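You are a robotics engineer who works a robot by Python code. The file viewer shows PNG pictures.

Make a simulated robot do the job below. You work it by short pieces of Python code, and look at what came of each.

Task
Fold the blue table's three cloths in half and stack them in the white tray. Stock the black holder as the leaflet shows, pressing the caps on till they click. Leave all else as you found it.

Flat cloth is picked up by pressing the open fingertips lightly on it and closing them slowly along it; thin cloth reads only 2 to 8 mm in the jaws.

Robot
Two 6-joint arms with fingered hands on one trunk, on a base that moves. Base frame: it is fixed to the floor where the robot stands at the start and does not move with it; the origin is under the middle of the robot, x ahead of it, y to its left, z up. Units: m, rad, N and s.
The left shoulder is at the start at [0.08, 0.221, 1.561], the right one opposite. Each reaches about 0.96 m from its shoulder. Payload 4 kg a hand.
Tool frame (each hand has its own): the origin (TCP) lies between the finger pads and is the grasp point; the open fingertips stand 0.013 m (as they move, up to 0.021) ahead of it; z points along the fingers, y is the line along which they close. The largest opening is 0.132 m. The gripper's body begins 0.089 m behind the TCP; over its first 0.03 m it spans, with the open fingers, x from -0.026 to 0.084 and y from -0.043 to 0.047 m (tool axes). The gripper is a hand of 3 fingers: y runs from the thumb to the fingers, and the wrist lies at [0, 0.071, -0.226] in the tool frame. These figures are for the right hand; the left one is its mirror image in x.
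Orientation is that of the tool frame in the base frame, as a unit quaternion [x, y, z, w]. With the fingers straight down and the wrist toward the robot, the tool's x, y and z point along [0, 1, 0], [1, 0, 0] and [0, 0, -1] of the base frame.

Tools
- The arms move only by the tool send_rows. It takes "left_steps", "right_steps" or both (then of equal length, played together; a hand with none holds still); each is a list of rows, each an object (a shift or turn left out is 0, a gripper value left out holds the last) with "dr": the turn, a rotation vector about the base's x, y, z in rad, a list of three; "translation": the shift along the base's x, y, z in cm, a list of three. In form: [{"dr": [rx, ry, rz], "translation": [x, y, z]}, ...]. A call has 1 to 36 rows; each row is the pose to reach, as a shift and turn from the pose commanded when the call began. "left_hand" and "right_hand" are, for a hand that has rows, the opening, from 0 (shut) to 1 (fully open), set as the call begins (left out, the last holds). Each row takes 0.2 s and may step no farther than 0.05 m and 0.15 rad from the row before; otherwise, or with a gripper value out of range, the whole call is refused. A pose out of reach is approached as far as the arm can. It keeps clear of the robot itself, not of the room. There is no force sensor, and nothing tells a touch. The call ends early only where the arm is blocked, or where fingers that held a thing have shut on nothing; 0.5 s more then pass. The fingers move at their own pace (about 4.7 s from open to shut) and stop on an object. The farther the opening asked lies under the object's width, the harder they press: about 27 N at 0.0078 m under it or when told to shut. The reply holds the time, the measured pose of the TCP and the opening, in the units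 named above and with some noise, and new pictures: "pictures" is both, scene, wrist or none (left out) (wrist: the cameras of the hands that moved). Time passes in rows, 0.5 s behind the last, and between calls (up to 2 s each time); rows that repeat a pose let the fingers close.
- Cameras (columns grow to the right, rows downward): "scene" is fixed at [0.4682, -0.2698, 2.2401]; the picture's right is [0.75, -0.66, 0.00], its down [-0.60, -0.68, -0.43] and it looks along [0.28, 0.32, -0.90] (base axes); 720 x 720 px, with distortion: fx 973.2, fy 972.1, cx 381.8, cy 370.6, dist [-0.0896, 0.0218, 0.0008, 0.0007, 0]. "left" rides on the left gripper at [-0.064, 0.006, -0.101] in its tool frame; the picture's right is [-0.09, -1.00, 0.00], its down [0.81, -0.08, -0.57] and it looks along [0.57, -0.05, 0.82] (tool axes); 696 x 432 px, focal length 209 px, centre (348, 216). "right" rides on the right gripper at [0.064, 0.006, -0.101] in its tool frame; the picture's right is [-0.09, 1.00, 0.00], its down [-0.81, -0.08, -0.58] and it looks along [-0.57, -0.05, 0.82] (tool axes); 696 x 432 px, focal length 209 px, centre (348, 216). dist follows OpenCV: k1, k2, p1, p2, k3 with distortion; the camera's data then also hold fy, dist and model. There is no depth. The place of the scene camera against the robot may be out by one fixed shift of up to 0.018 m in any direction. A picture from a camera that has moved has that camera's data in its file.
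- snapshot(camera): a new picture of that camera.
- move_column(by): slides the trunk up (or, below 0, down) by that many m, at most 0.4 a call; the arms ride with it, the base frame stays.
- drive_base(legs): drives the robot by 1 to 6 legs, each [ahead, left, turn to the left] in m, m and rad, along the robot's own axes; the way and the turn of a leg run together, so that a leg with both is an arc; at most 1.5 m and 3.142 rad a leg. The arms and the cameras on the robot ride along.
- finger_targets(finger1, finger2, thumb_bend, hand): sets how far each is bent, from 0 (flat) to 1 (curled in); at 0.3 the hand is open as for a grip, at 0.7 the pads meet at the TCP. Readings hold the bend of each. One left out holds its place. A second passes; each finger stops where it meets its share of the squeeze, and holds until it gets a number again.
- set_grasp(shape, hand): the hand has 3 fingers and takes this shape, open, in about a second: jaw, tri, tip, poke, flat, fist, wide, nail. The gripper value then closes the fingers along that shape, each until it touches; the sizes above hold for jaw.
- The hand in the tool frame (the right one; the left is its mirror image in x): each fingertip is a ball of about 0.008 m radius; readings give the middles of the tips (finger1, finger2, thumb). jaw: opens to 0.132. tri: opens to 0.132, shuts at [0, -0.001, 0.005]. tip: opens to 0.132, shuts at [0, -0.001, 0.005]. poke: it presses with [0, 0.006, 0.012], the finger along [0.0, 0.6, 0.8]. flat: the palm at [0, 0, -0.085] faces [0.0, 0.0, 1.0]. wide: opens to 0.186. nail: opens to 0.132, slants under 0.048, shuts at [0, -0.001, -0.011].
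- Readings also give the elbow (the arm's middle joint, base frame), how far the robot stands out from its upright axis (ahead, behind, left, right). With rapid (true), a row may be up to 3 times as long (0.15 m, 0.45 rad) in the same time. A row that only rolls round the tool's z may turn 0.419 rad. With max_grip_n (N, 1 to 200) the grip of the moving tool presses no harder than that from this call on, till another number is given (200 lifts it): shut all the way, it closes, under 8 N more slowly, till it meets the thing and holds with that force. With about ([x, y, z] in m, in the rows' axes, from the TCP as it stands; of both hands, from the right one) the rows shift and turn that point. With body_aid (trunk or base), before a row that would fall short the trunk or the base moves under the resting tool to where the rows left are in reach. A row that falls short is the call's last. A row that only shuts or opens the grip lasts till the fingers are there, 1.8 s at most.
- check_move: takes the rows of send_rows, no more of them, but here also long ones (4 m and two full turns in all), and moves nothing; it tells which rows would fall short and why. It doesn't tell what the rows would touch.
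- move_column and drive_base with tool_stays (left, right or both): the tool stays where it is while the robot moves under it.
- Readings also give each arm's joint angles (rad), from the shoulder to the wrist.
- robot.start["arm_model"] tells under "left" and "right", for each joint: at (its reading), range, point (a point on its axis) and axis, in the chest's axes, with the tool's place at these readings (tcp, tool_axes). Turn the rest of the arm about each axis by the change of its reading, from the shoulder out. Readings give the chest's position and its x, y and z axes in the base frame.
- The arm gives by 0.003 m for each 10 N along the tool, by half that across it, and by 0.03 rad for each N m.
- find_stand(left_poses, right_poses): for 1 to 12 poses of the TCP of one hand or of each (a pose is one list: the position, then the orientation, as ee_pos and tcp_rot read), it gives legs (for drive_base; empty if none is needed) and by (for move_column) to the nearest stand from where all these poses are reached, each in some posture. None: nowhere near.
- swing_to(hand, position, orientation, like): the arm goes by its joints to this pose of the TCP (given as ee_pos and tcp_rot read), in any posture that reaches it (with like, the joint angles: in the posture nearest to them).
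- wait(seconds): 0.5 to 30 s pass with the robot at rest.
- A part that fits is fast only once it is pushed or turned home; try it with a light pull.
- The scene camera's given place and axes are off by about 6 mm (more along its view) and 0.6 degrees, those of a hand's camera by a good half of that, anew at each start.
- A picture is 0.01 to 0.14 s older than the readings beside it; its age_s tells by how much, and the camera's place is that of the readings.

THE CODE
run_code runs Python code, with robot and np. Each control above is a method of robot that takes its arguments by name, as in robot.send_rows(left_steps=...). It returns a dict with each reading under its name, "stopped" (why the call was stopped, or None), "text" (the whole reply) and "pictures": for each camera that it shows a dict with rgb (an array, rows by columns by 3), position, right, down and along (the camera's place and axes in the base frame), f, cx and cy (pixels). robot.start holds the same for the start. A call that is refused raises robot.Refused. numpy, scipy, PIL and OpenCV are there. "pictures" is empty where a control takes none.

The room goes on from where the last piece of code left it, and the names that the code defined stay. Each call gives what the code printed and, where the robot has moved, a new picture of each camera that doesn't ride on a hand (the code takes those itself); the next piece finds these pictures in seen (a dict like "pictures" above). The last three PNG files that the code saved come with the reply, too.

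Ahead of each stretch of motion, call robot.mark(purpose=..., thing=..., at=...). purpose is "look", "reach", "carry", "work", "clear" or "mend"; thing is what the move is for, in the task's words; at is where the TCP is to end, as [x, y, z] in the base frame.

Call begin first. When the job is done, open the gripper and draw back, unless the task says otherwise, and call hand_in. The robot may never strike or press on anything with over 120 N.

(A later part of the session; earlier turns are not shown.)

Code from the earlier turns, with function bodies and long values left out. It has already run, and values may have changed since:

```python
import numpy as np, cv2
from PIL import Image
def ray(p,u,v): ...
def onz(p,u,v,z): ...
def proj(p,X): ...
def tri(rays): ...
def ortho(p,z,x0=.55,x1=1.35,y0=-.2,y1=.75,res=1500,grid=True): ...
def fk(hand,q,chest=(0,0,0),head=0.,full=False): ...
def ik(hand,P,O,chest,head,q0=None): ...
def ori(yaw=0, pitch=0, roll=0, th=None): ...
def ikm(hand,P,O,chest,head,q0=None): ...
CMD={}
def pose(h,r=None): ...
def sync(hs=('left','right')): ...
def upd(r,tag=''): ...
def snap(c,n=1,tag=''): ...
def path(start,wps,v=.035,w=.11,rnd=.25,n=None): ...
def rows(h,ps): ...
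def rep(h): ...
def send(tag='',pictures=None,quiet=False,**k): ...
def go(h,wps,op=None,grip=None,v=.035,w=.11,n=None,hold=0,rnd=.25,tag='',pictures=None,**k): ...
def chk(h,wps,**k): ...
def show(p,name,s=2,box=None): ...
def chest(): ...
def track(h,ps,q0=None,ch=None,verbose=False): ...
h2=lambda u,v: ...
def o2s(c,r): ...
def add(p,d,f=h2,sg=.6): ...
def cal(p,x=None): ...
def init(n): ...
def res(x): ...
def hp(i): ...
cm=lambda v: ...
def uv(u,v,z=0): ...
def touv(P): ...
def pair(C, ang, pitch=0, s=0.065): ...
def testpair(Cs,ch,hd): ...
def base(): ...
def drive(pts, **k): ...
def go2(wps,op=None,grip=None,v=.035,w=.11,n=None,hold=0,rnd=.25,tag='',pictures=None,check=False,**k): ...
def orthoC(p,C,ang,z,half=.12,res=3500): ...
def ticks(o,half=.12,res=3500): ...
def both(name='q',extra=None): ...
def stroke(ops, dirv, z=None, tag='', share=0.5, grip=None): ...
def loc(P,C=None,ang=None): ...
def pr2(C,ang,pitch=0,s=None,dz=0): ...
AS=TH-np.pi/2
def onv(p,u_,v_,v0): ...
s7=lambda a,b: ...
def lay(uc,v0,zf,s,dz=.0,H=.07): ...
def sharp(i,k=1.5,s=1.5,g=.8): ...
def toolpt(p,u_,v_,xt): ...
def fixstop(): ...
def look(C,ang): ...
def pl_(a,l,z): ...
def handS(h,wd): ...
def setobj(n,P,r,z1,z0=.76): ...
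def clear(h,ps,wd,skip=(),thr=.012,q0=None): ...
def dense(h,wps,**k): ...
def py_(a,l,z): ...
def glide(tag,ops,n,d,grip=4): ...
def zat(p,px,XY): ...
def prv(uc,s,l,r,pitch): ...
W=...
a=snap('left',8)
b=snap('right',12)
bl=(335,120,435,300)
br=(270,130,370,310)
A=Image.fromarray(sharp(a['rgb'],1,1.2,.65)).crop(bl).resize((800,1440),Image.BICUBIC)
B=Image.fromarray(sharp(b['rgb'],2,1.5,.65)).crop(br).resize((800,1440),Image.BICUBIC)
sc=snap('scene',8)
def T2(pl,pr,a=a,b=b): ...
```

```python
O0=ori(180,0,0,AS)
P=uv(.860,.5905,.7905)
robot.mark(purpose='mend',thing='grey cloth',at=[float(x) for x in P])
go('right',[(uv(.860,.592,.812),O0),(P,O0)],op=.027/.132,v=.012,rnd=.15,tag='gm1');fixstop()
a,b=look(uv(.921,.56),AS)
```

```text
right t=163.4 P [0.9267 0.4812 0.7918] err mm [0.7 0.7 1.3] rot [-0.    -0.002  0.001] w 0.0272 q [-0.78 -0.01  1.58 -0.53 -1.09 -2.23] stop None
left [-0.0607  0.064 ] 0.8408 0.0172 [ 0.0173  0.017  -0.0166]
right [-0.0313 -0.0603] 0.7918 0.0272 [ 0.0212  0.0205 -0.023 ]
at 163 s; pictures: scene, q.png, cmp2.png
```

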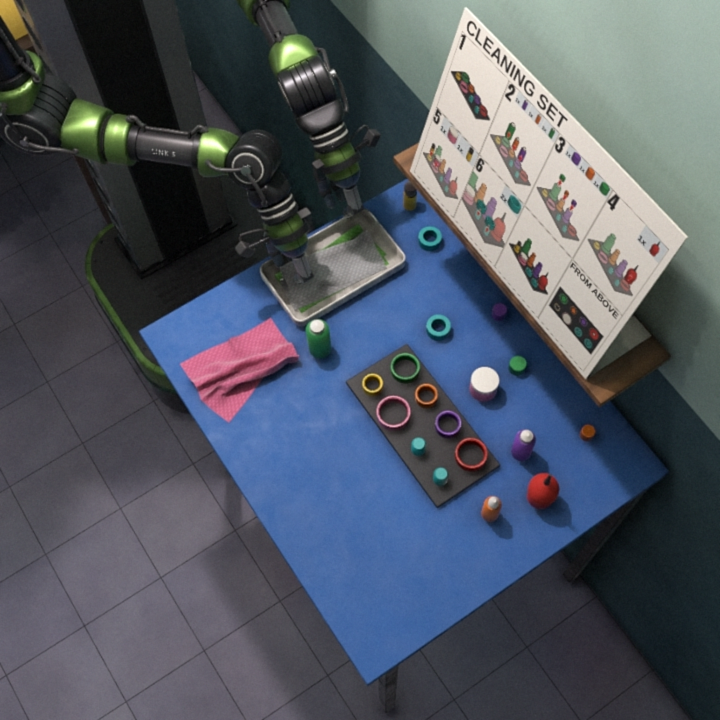

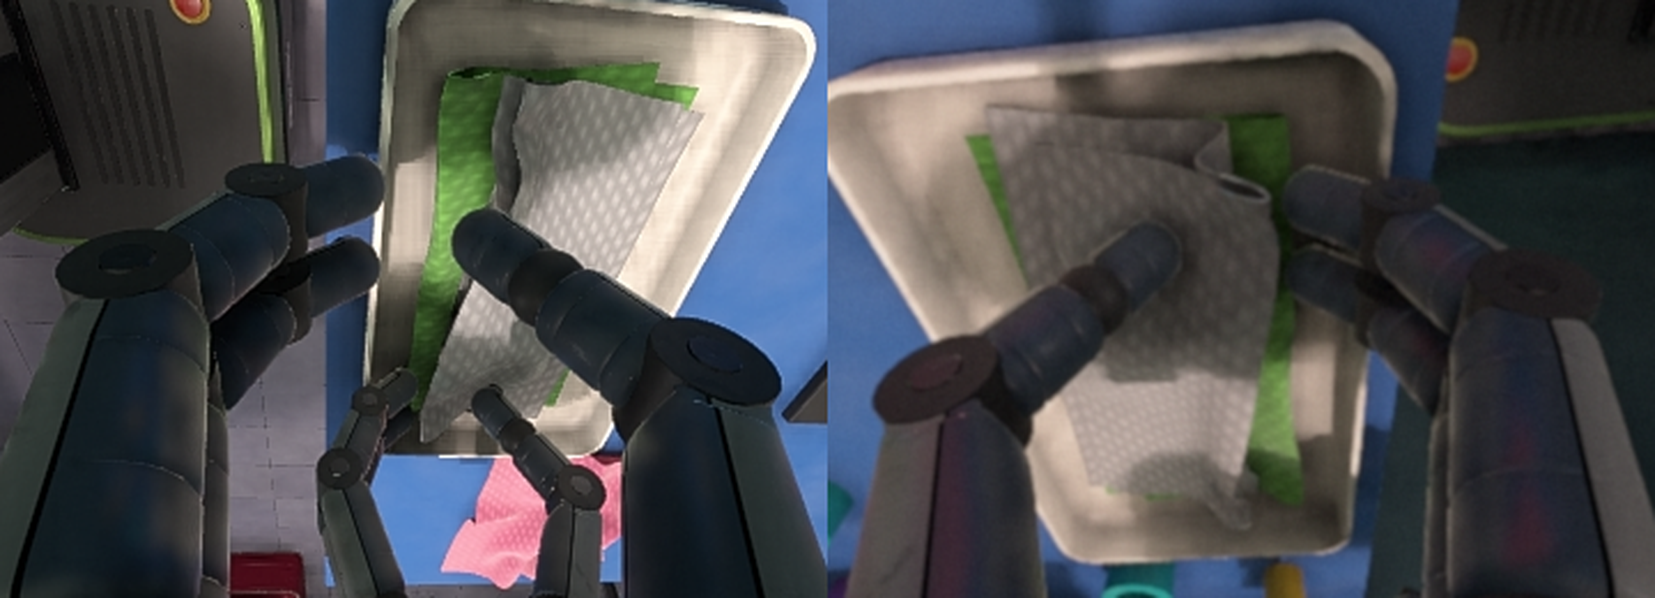

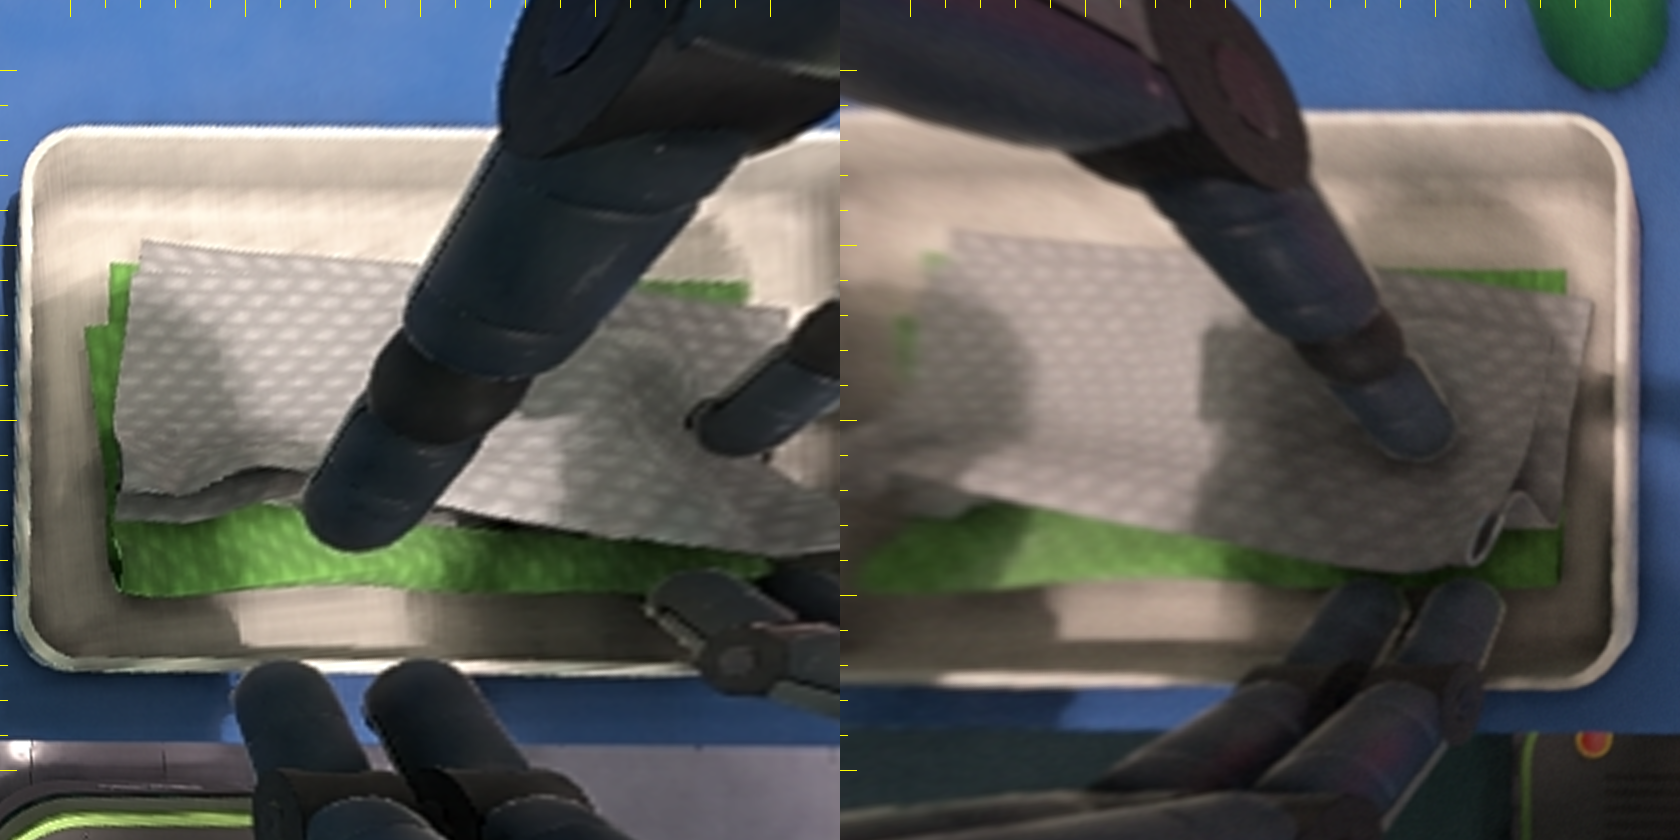

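```python
P0=CMD['right'][0].copy()
ps=[(P0+np.array([0,0,-.003])*min(1,(i+1)/3),O0) for i in range(9)]
send('gm2',right=ps,right_hand=0,max_grip_n=7);fixstop()
a,b=look(uv(.921,.56),AS)
```

```text
right t=165.7 P [0.9265 0.4815 0.7883] err mm [0.5 1.  0.8] rot [-0.    -0.002  0.001] w 0.0 q [-0.78 -0.01  1.57 -0.54 -1.09 -2.22] stop None
left [-0.0607  0.064 ] 0.8408 0.0172 [ 0.0173  0.017  -0.0166]
right [-0.0315 -0.0606] 0.7883 0.0 [ 0.0052  0.0058 -0.0069]
at 166 s; pictures: scene, q.png, cmp2.png
```

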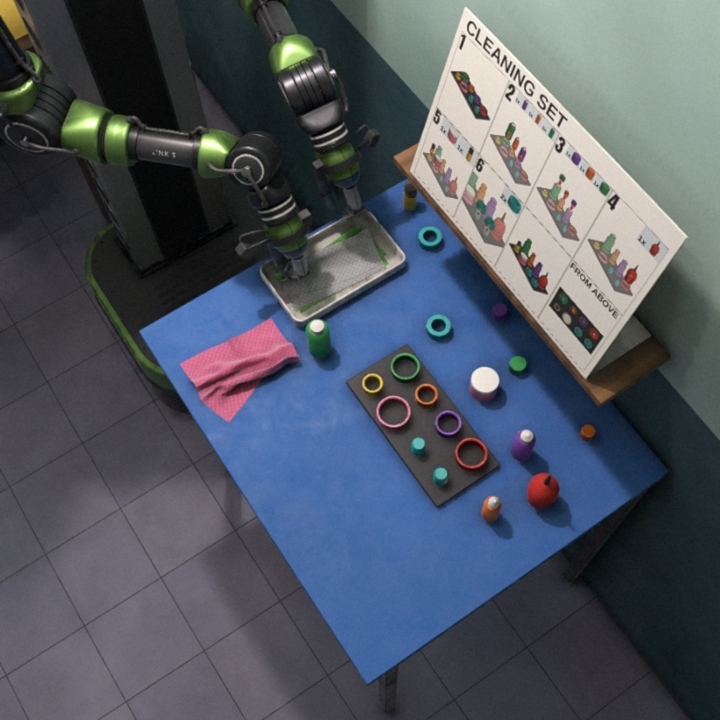

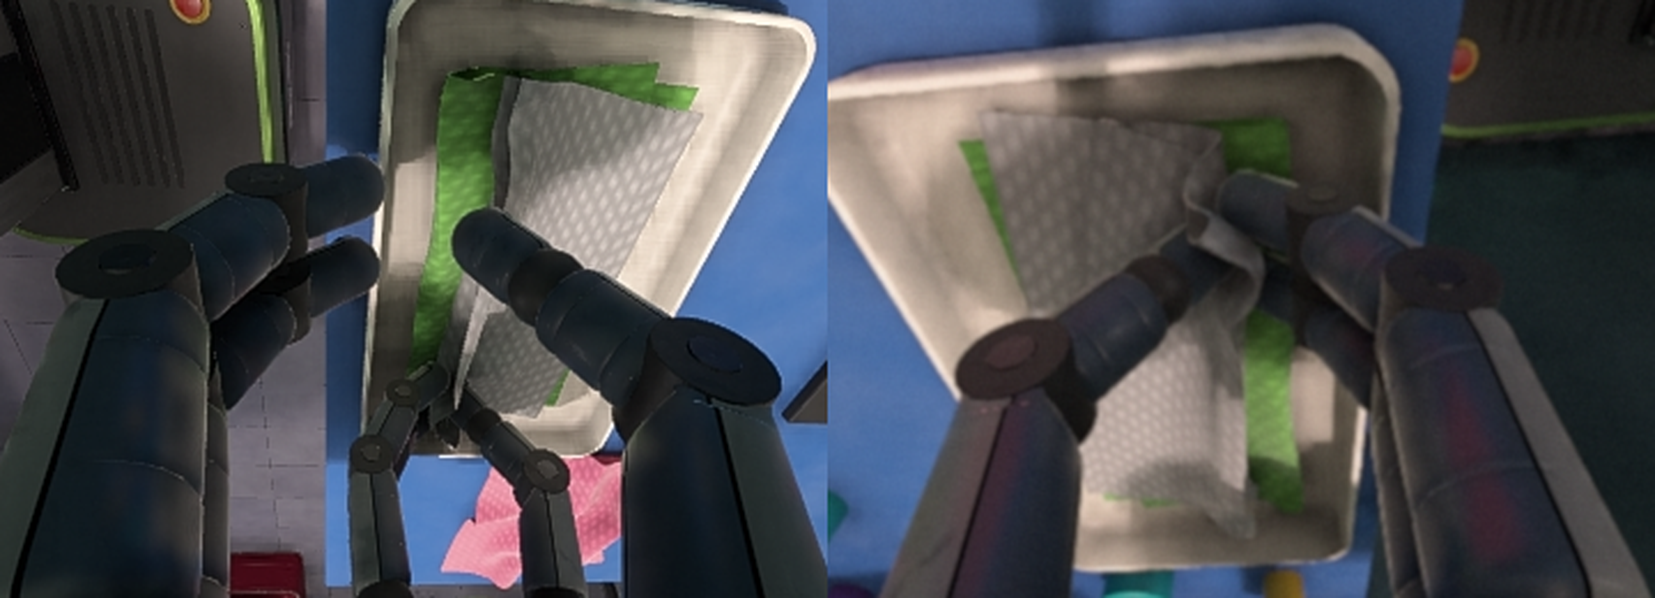

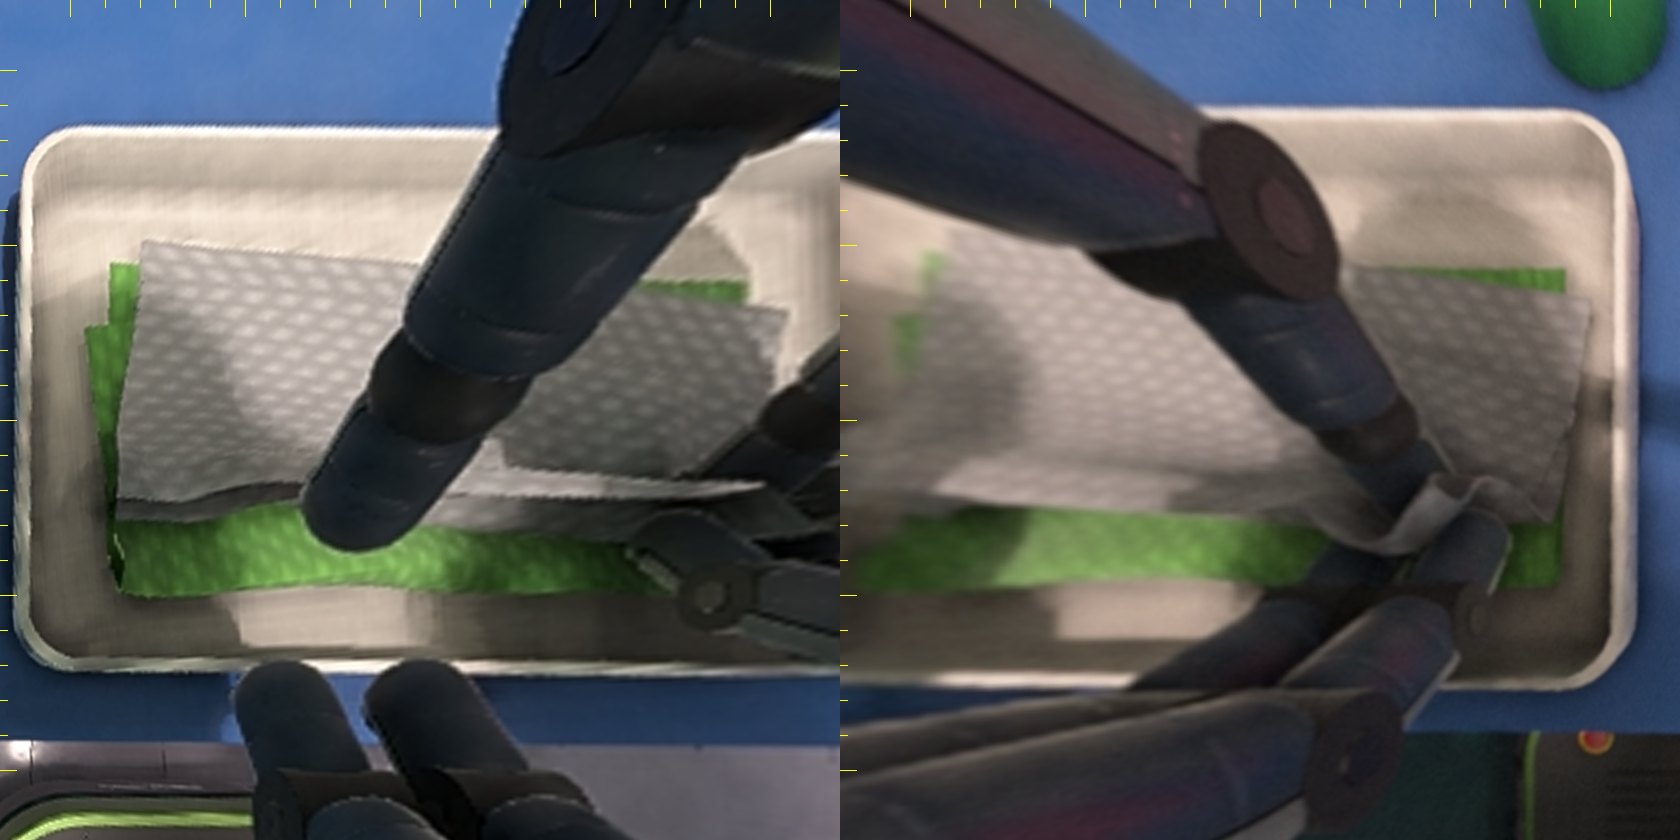

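```python
go('right',[(uv(.860,.586,.807),O0)],n=4,tag='gm3');fixstop()
a,b=look(uv(.921,.56),AS)
A=Image.fromarray(sharp(a['rgb'],1,1.2,.65)).crop(bl).resize((700,1260),Image.BICUBIC)
B=Image.fromarray(sharp(b['rgb'],2,1.5,.65)).crop((300,130,400,310)).resize((700,1260),Image.BICUBIC)
Image.fromarray(np.hstack([np.array(A),np.array(B)])).save('z.png')
```

```text
right t=167.0 P [0.9262 0.4768 0.8077] err mm [0.8 0.7 0.7] rot [-0.    -0.002  0.001] w 0.0 q [-0.77 -0.01  1.62 -0.52 -1.13 -2.26] stop None
left [-0.0607  0.064 ] 0.8408 0.0172 [ 0.0173  0.017  -0.0166]
right [-0.0268 -0.0603] 0.8077 0.0 [ 0.0052  0.0058 -0.0069]
at 167 s; pictures: scene, q.png, cmp2.png, z.png
```

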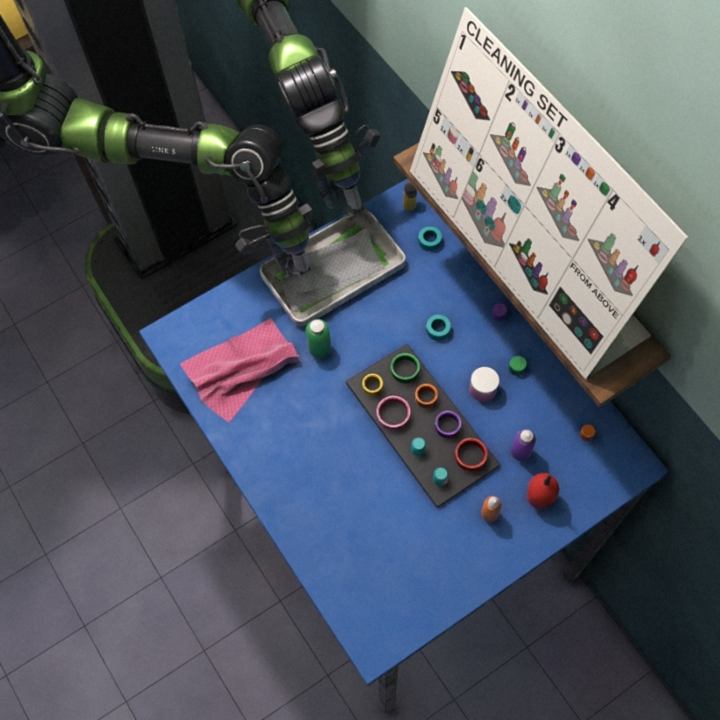

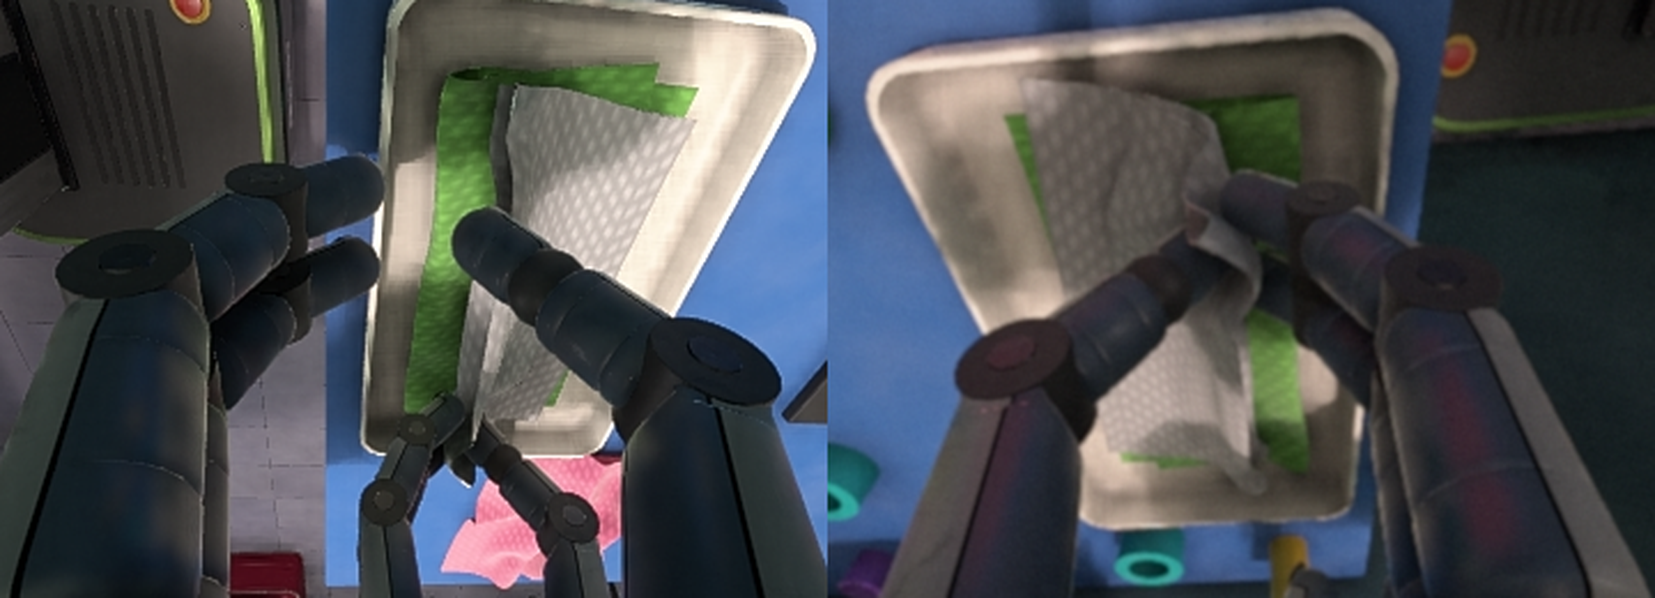

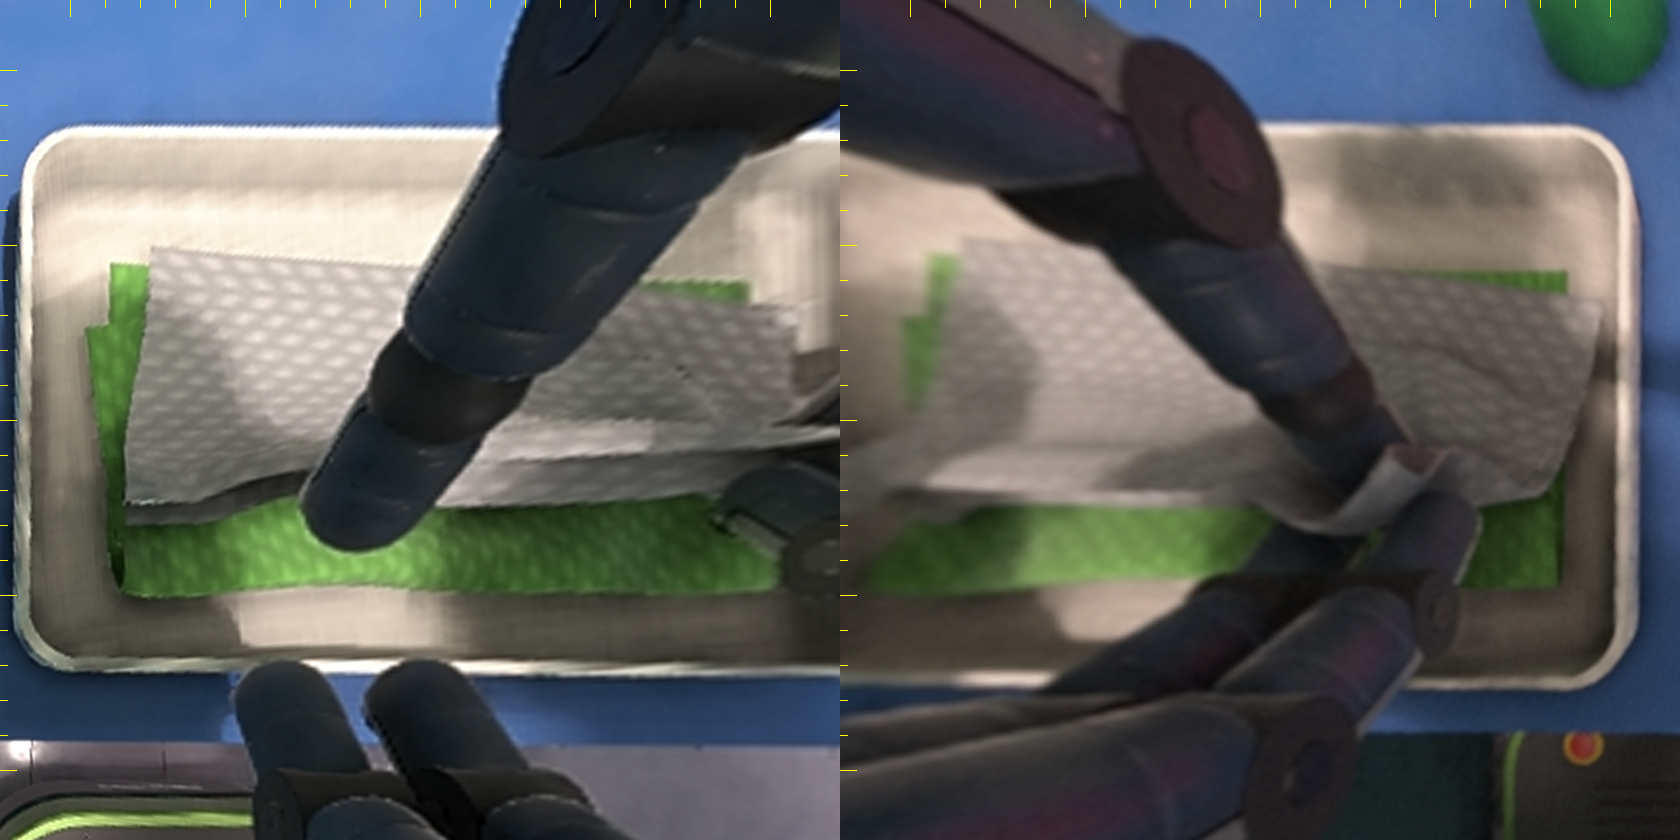

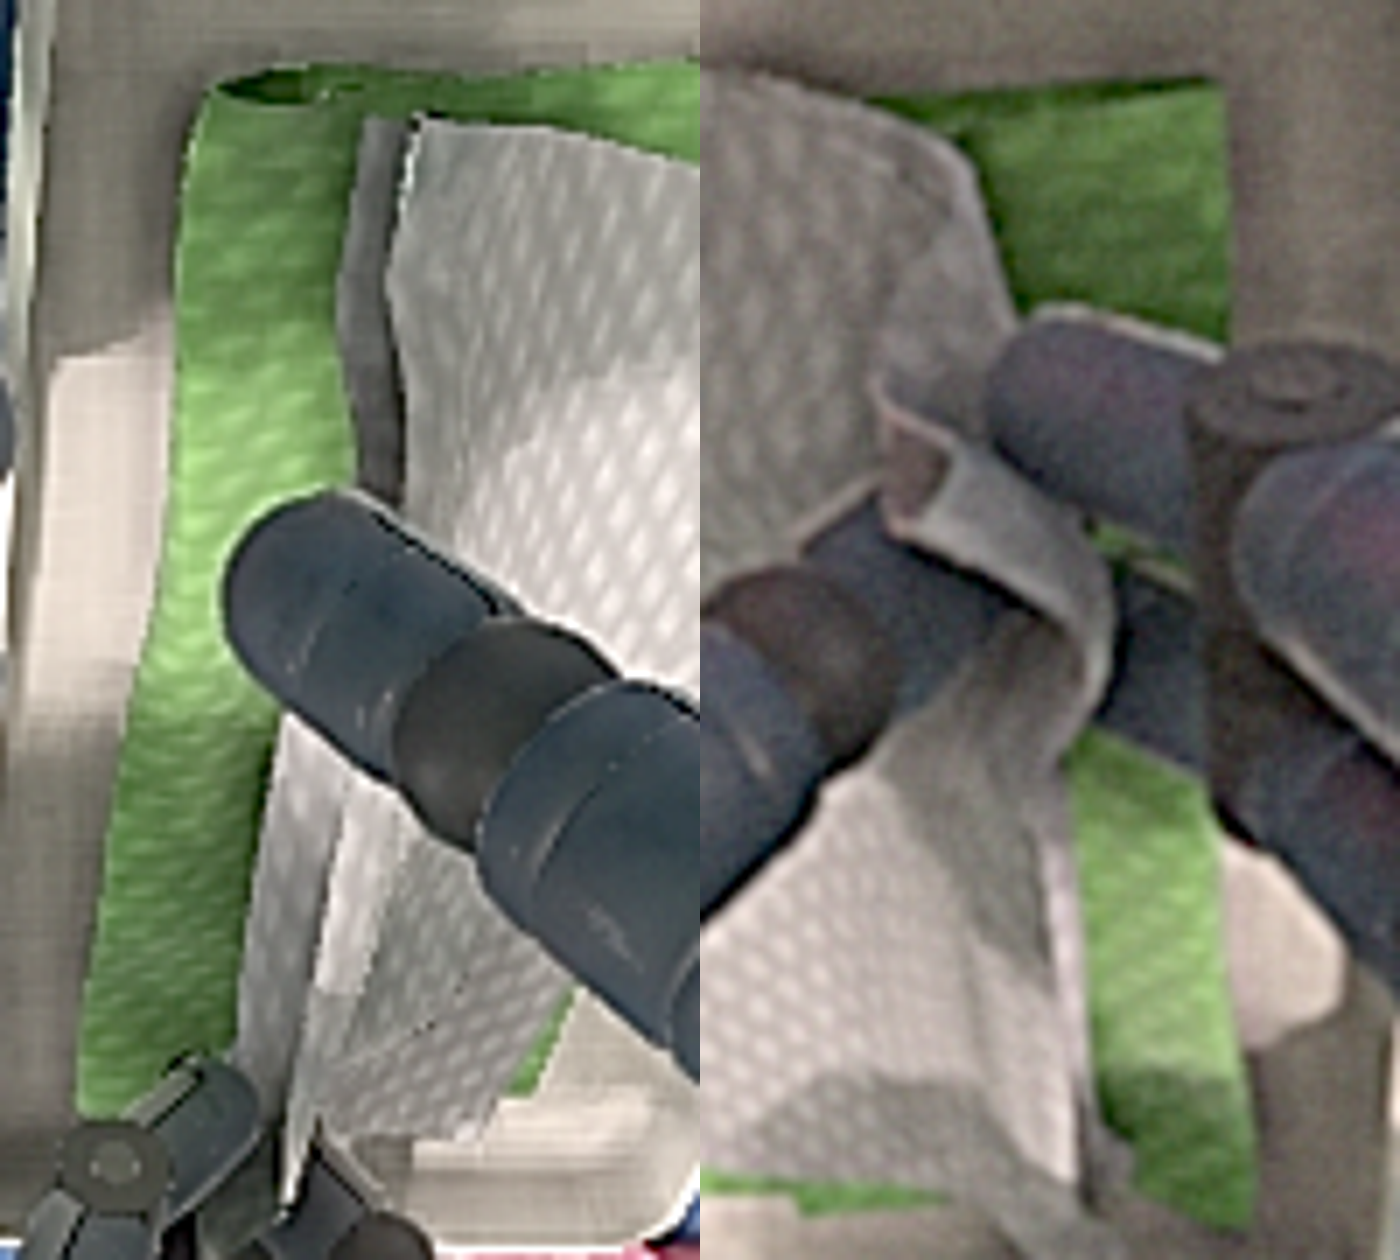

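```python
P=uv(.983,.587,.789)
robot.mark(purpose='mend',thing='grey cloth',at=[float(x) for x in uv(.983,.580,.783)])
W=[(uv(.983,.590,.812),O0),(P,O0)]
clear('left',dense('left',W),.017,thr=.03)
go('left',W,v=.012,rnd=.15,tag='gm4');fixstop()
a,b=look(uv(.921,.56),AS)
```

```text
left clearance {'tray': (-0.012, 40, 24), 'table': (0.0138, 40, 24)}
left t=168.9 P [1.0486 0.4629 0.7894] err mm [1.  0.9 0.4] rot [0.    0.004 0.001] w 0.0172 q [-0.2  -0.28  1.83 -0.16 -0.87 -2.88] stop None
left [-0.0281  0.0629] 0.7894 0.0172 [ 0.0173  0.017  -0.0166]
right [-0.0268 -0.0604] 0.8077 0.0 [ 0.0052  0.0058 -0.0069]
at 169 s; pictures: scene, q.png, cmp2.png
```

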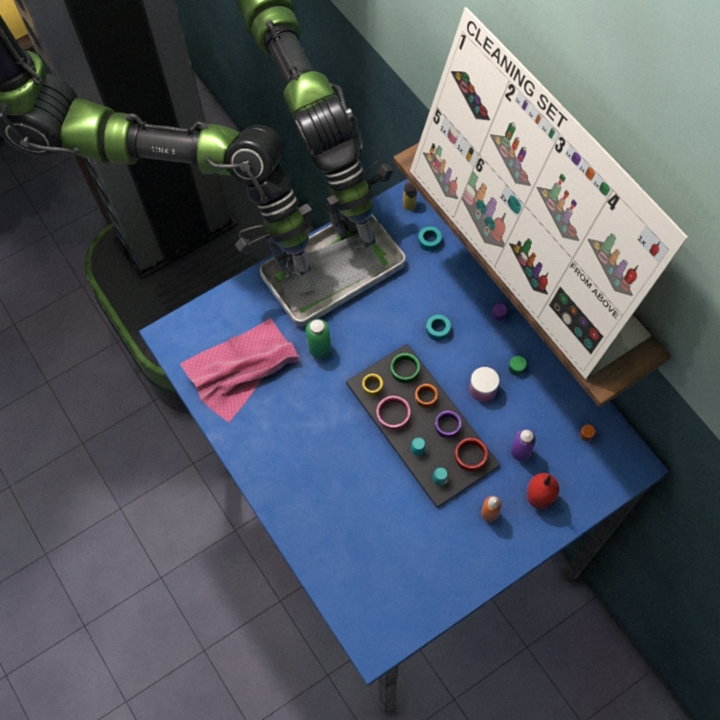

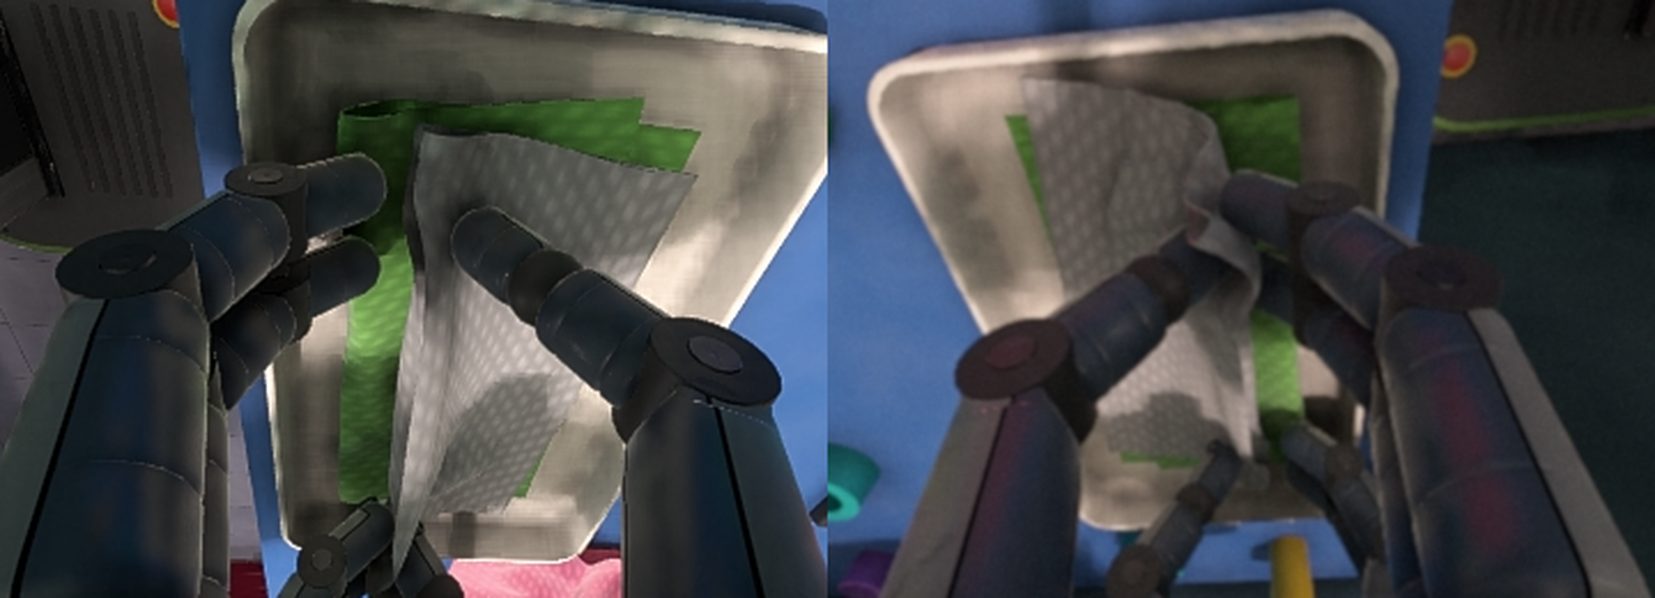

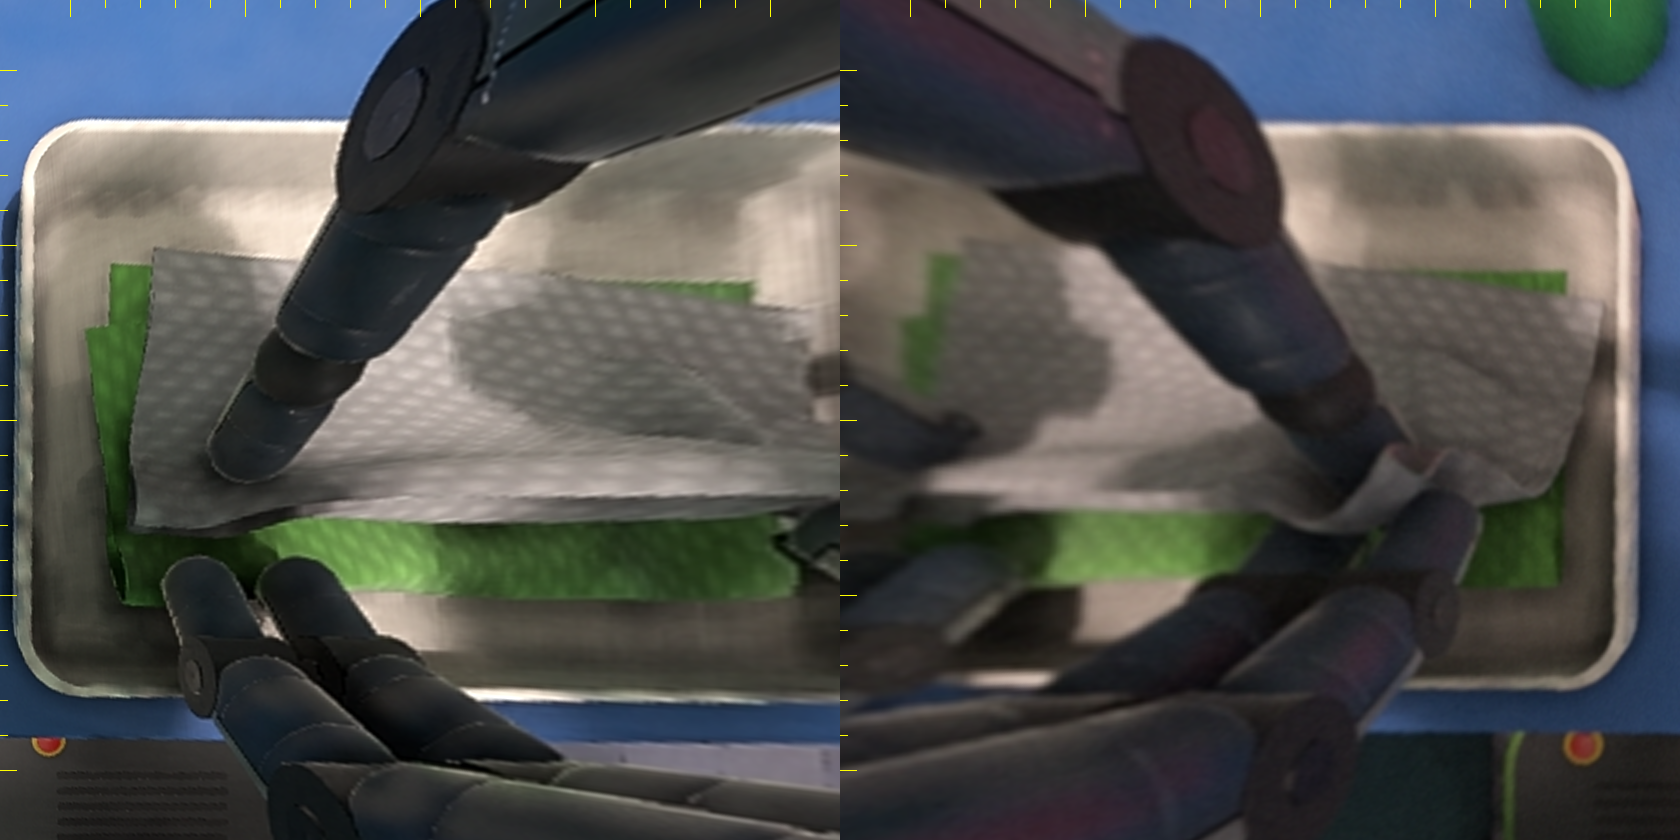

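```python
ps=path(CMD['left'],[(uv(.983,.585,.7855),O0),(uv(.983,.581,.7825),O0)],n=4,rnd=0);ps+=[ps[-1]]*4
send('gm5',left=ps,left_hand=0,max_grip_n=7);fixstop()
a,b=look(uv(.921,.56),AS)
```

```text
left t=170.6 P [1.0478 0.4566 0.7833] err mm [0.9 0.6 0.8] rot [0.    0.002 0.001] w 0.0 q [-0.19 -0.26  1.79 -0.16 -0.85 -2.89] stop None
left [-0.0217  0.0629] 0.7833 0.0 [ 0.0042  0.0029 -0.0079]
right [-0.0267 -0.0603] 0.8077 0.0 [ 0.0052  0.0058 -0.0069]
at 171 s; pictures: scene, q.png, cmp2.png
```

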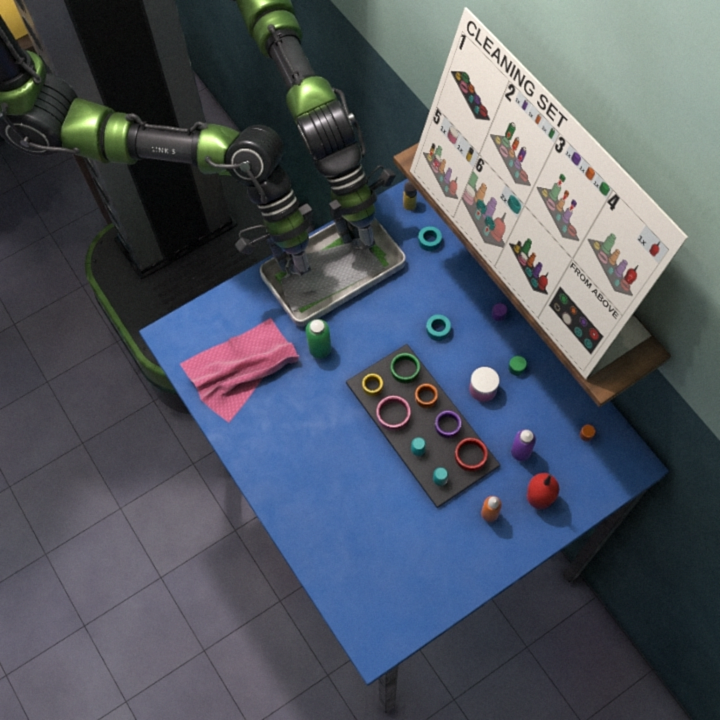

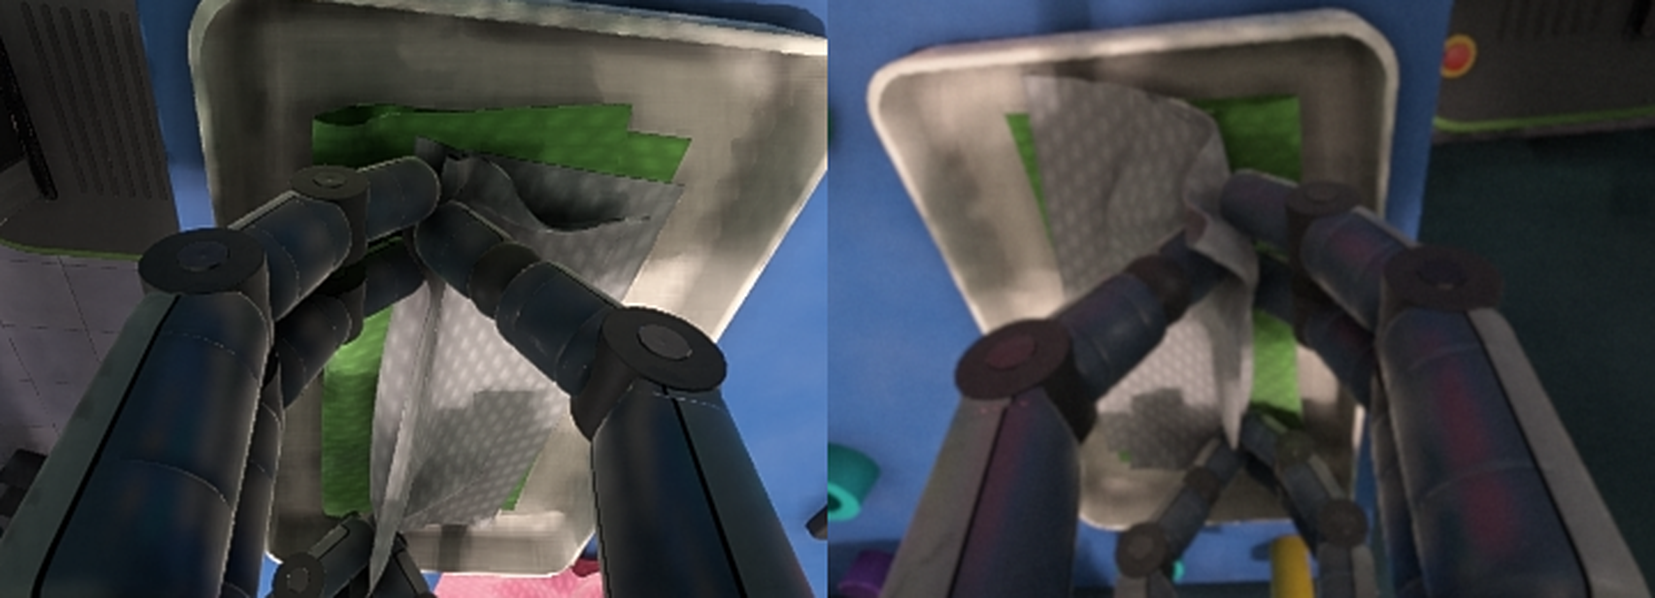

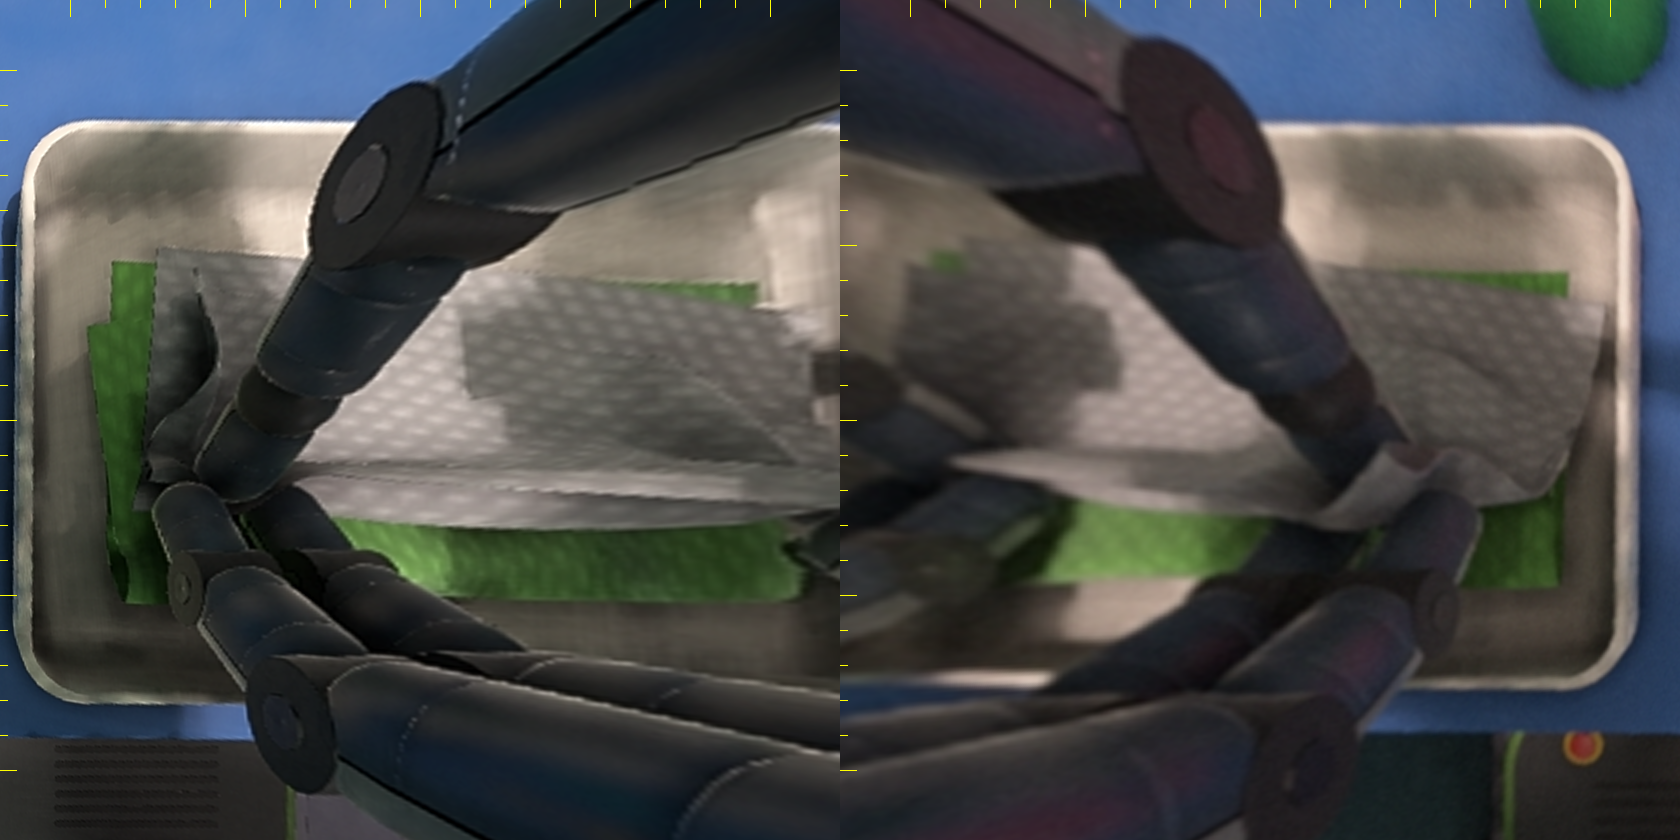

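```python
def prw(l,r,pitch,ul=.983,ur=.860):
    O=ori(180,pitch,0,AS)
    return {'left':(uv(ul,l[0],l[1]),O),'right':(uv(ur,r[0],r[1]),O)}
W=[prw((.568,.808),(.572,.820),0),prw((.545,.830),(.552,.830),0,.984,.861),prw((.517,.836),(.526,.830),3,.985,.862)]
ok=True
for h in('left','right'):
    o=clear(h,dense(h,[x[h] for x in W],rnd=.12),.005,thr=.025,skip=('tray','table'));ok&=all(v[0]>.007 for v in o.values())
    track(h,dense(h,[x[h] for x in W]))
if ok:
    robot.mark(purpose='mend',thing='grey cloth',at=[float(x) for x in W[-1]['left'][0]])
    go2(W,v=.012,w=.06,rnd=.12,check=True,tag='gm6');fixstop()
    a,b=look(uv(.921,.56),AS)
```

```text
left clearance {'shelf': (0.013, 39, 39), 'leaflet': (0.0249, 40, 38)}
left n 41 max err 0.0000 min margin 0.05 last q [-0.16 -0.12  1.81 -0.13 -0.95 -2.95] max dq 0.01
right clearance {}
right n 41 max err 0.0000 min margin 0.65 last q [-0.69  0.1   1.55 -0.51 -1.08 -2.35] max dq 0.0
left t=173.3 P [1.0422 0.3929 0.836 ] err mm [1.2 0.7 0. ] rot [0.002 0.001 0.001] w 0.0 q [-0.16 -0.13  1.82 -0.13 -0.95 -2.95] stop None
right t=173.3 P [0.9207 0.4169 0.8309] err mm [0.7 0.6 0.9] rot [-0.004  0.003  0.001] w 0.0 q [-0.7   0.09  1.57 -0.52 -1.09 -2.34] stop None
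left [0.0422 0.0651] 0.836 0.0 [ 0.0042  0.0029 -0.0079]
right [ 0.0333 -0.0584] 0.8309 0.0 [ 0.0052  0.0058 -0.0069]
at 173 s; pictures: scene, q.png, cmp2.png
```

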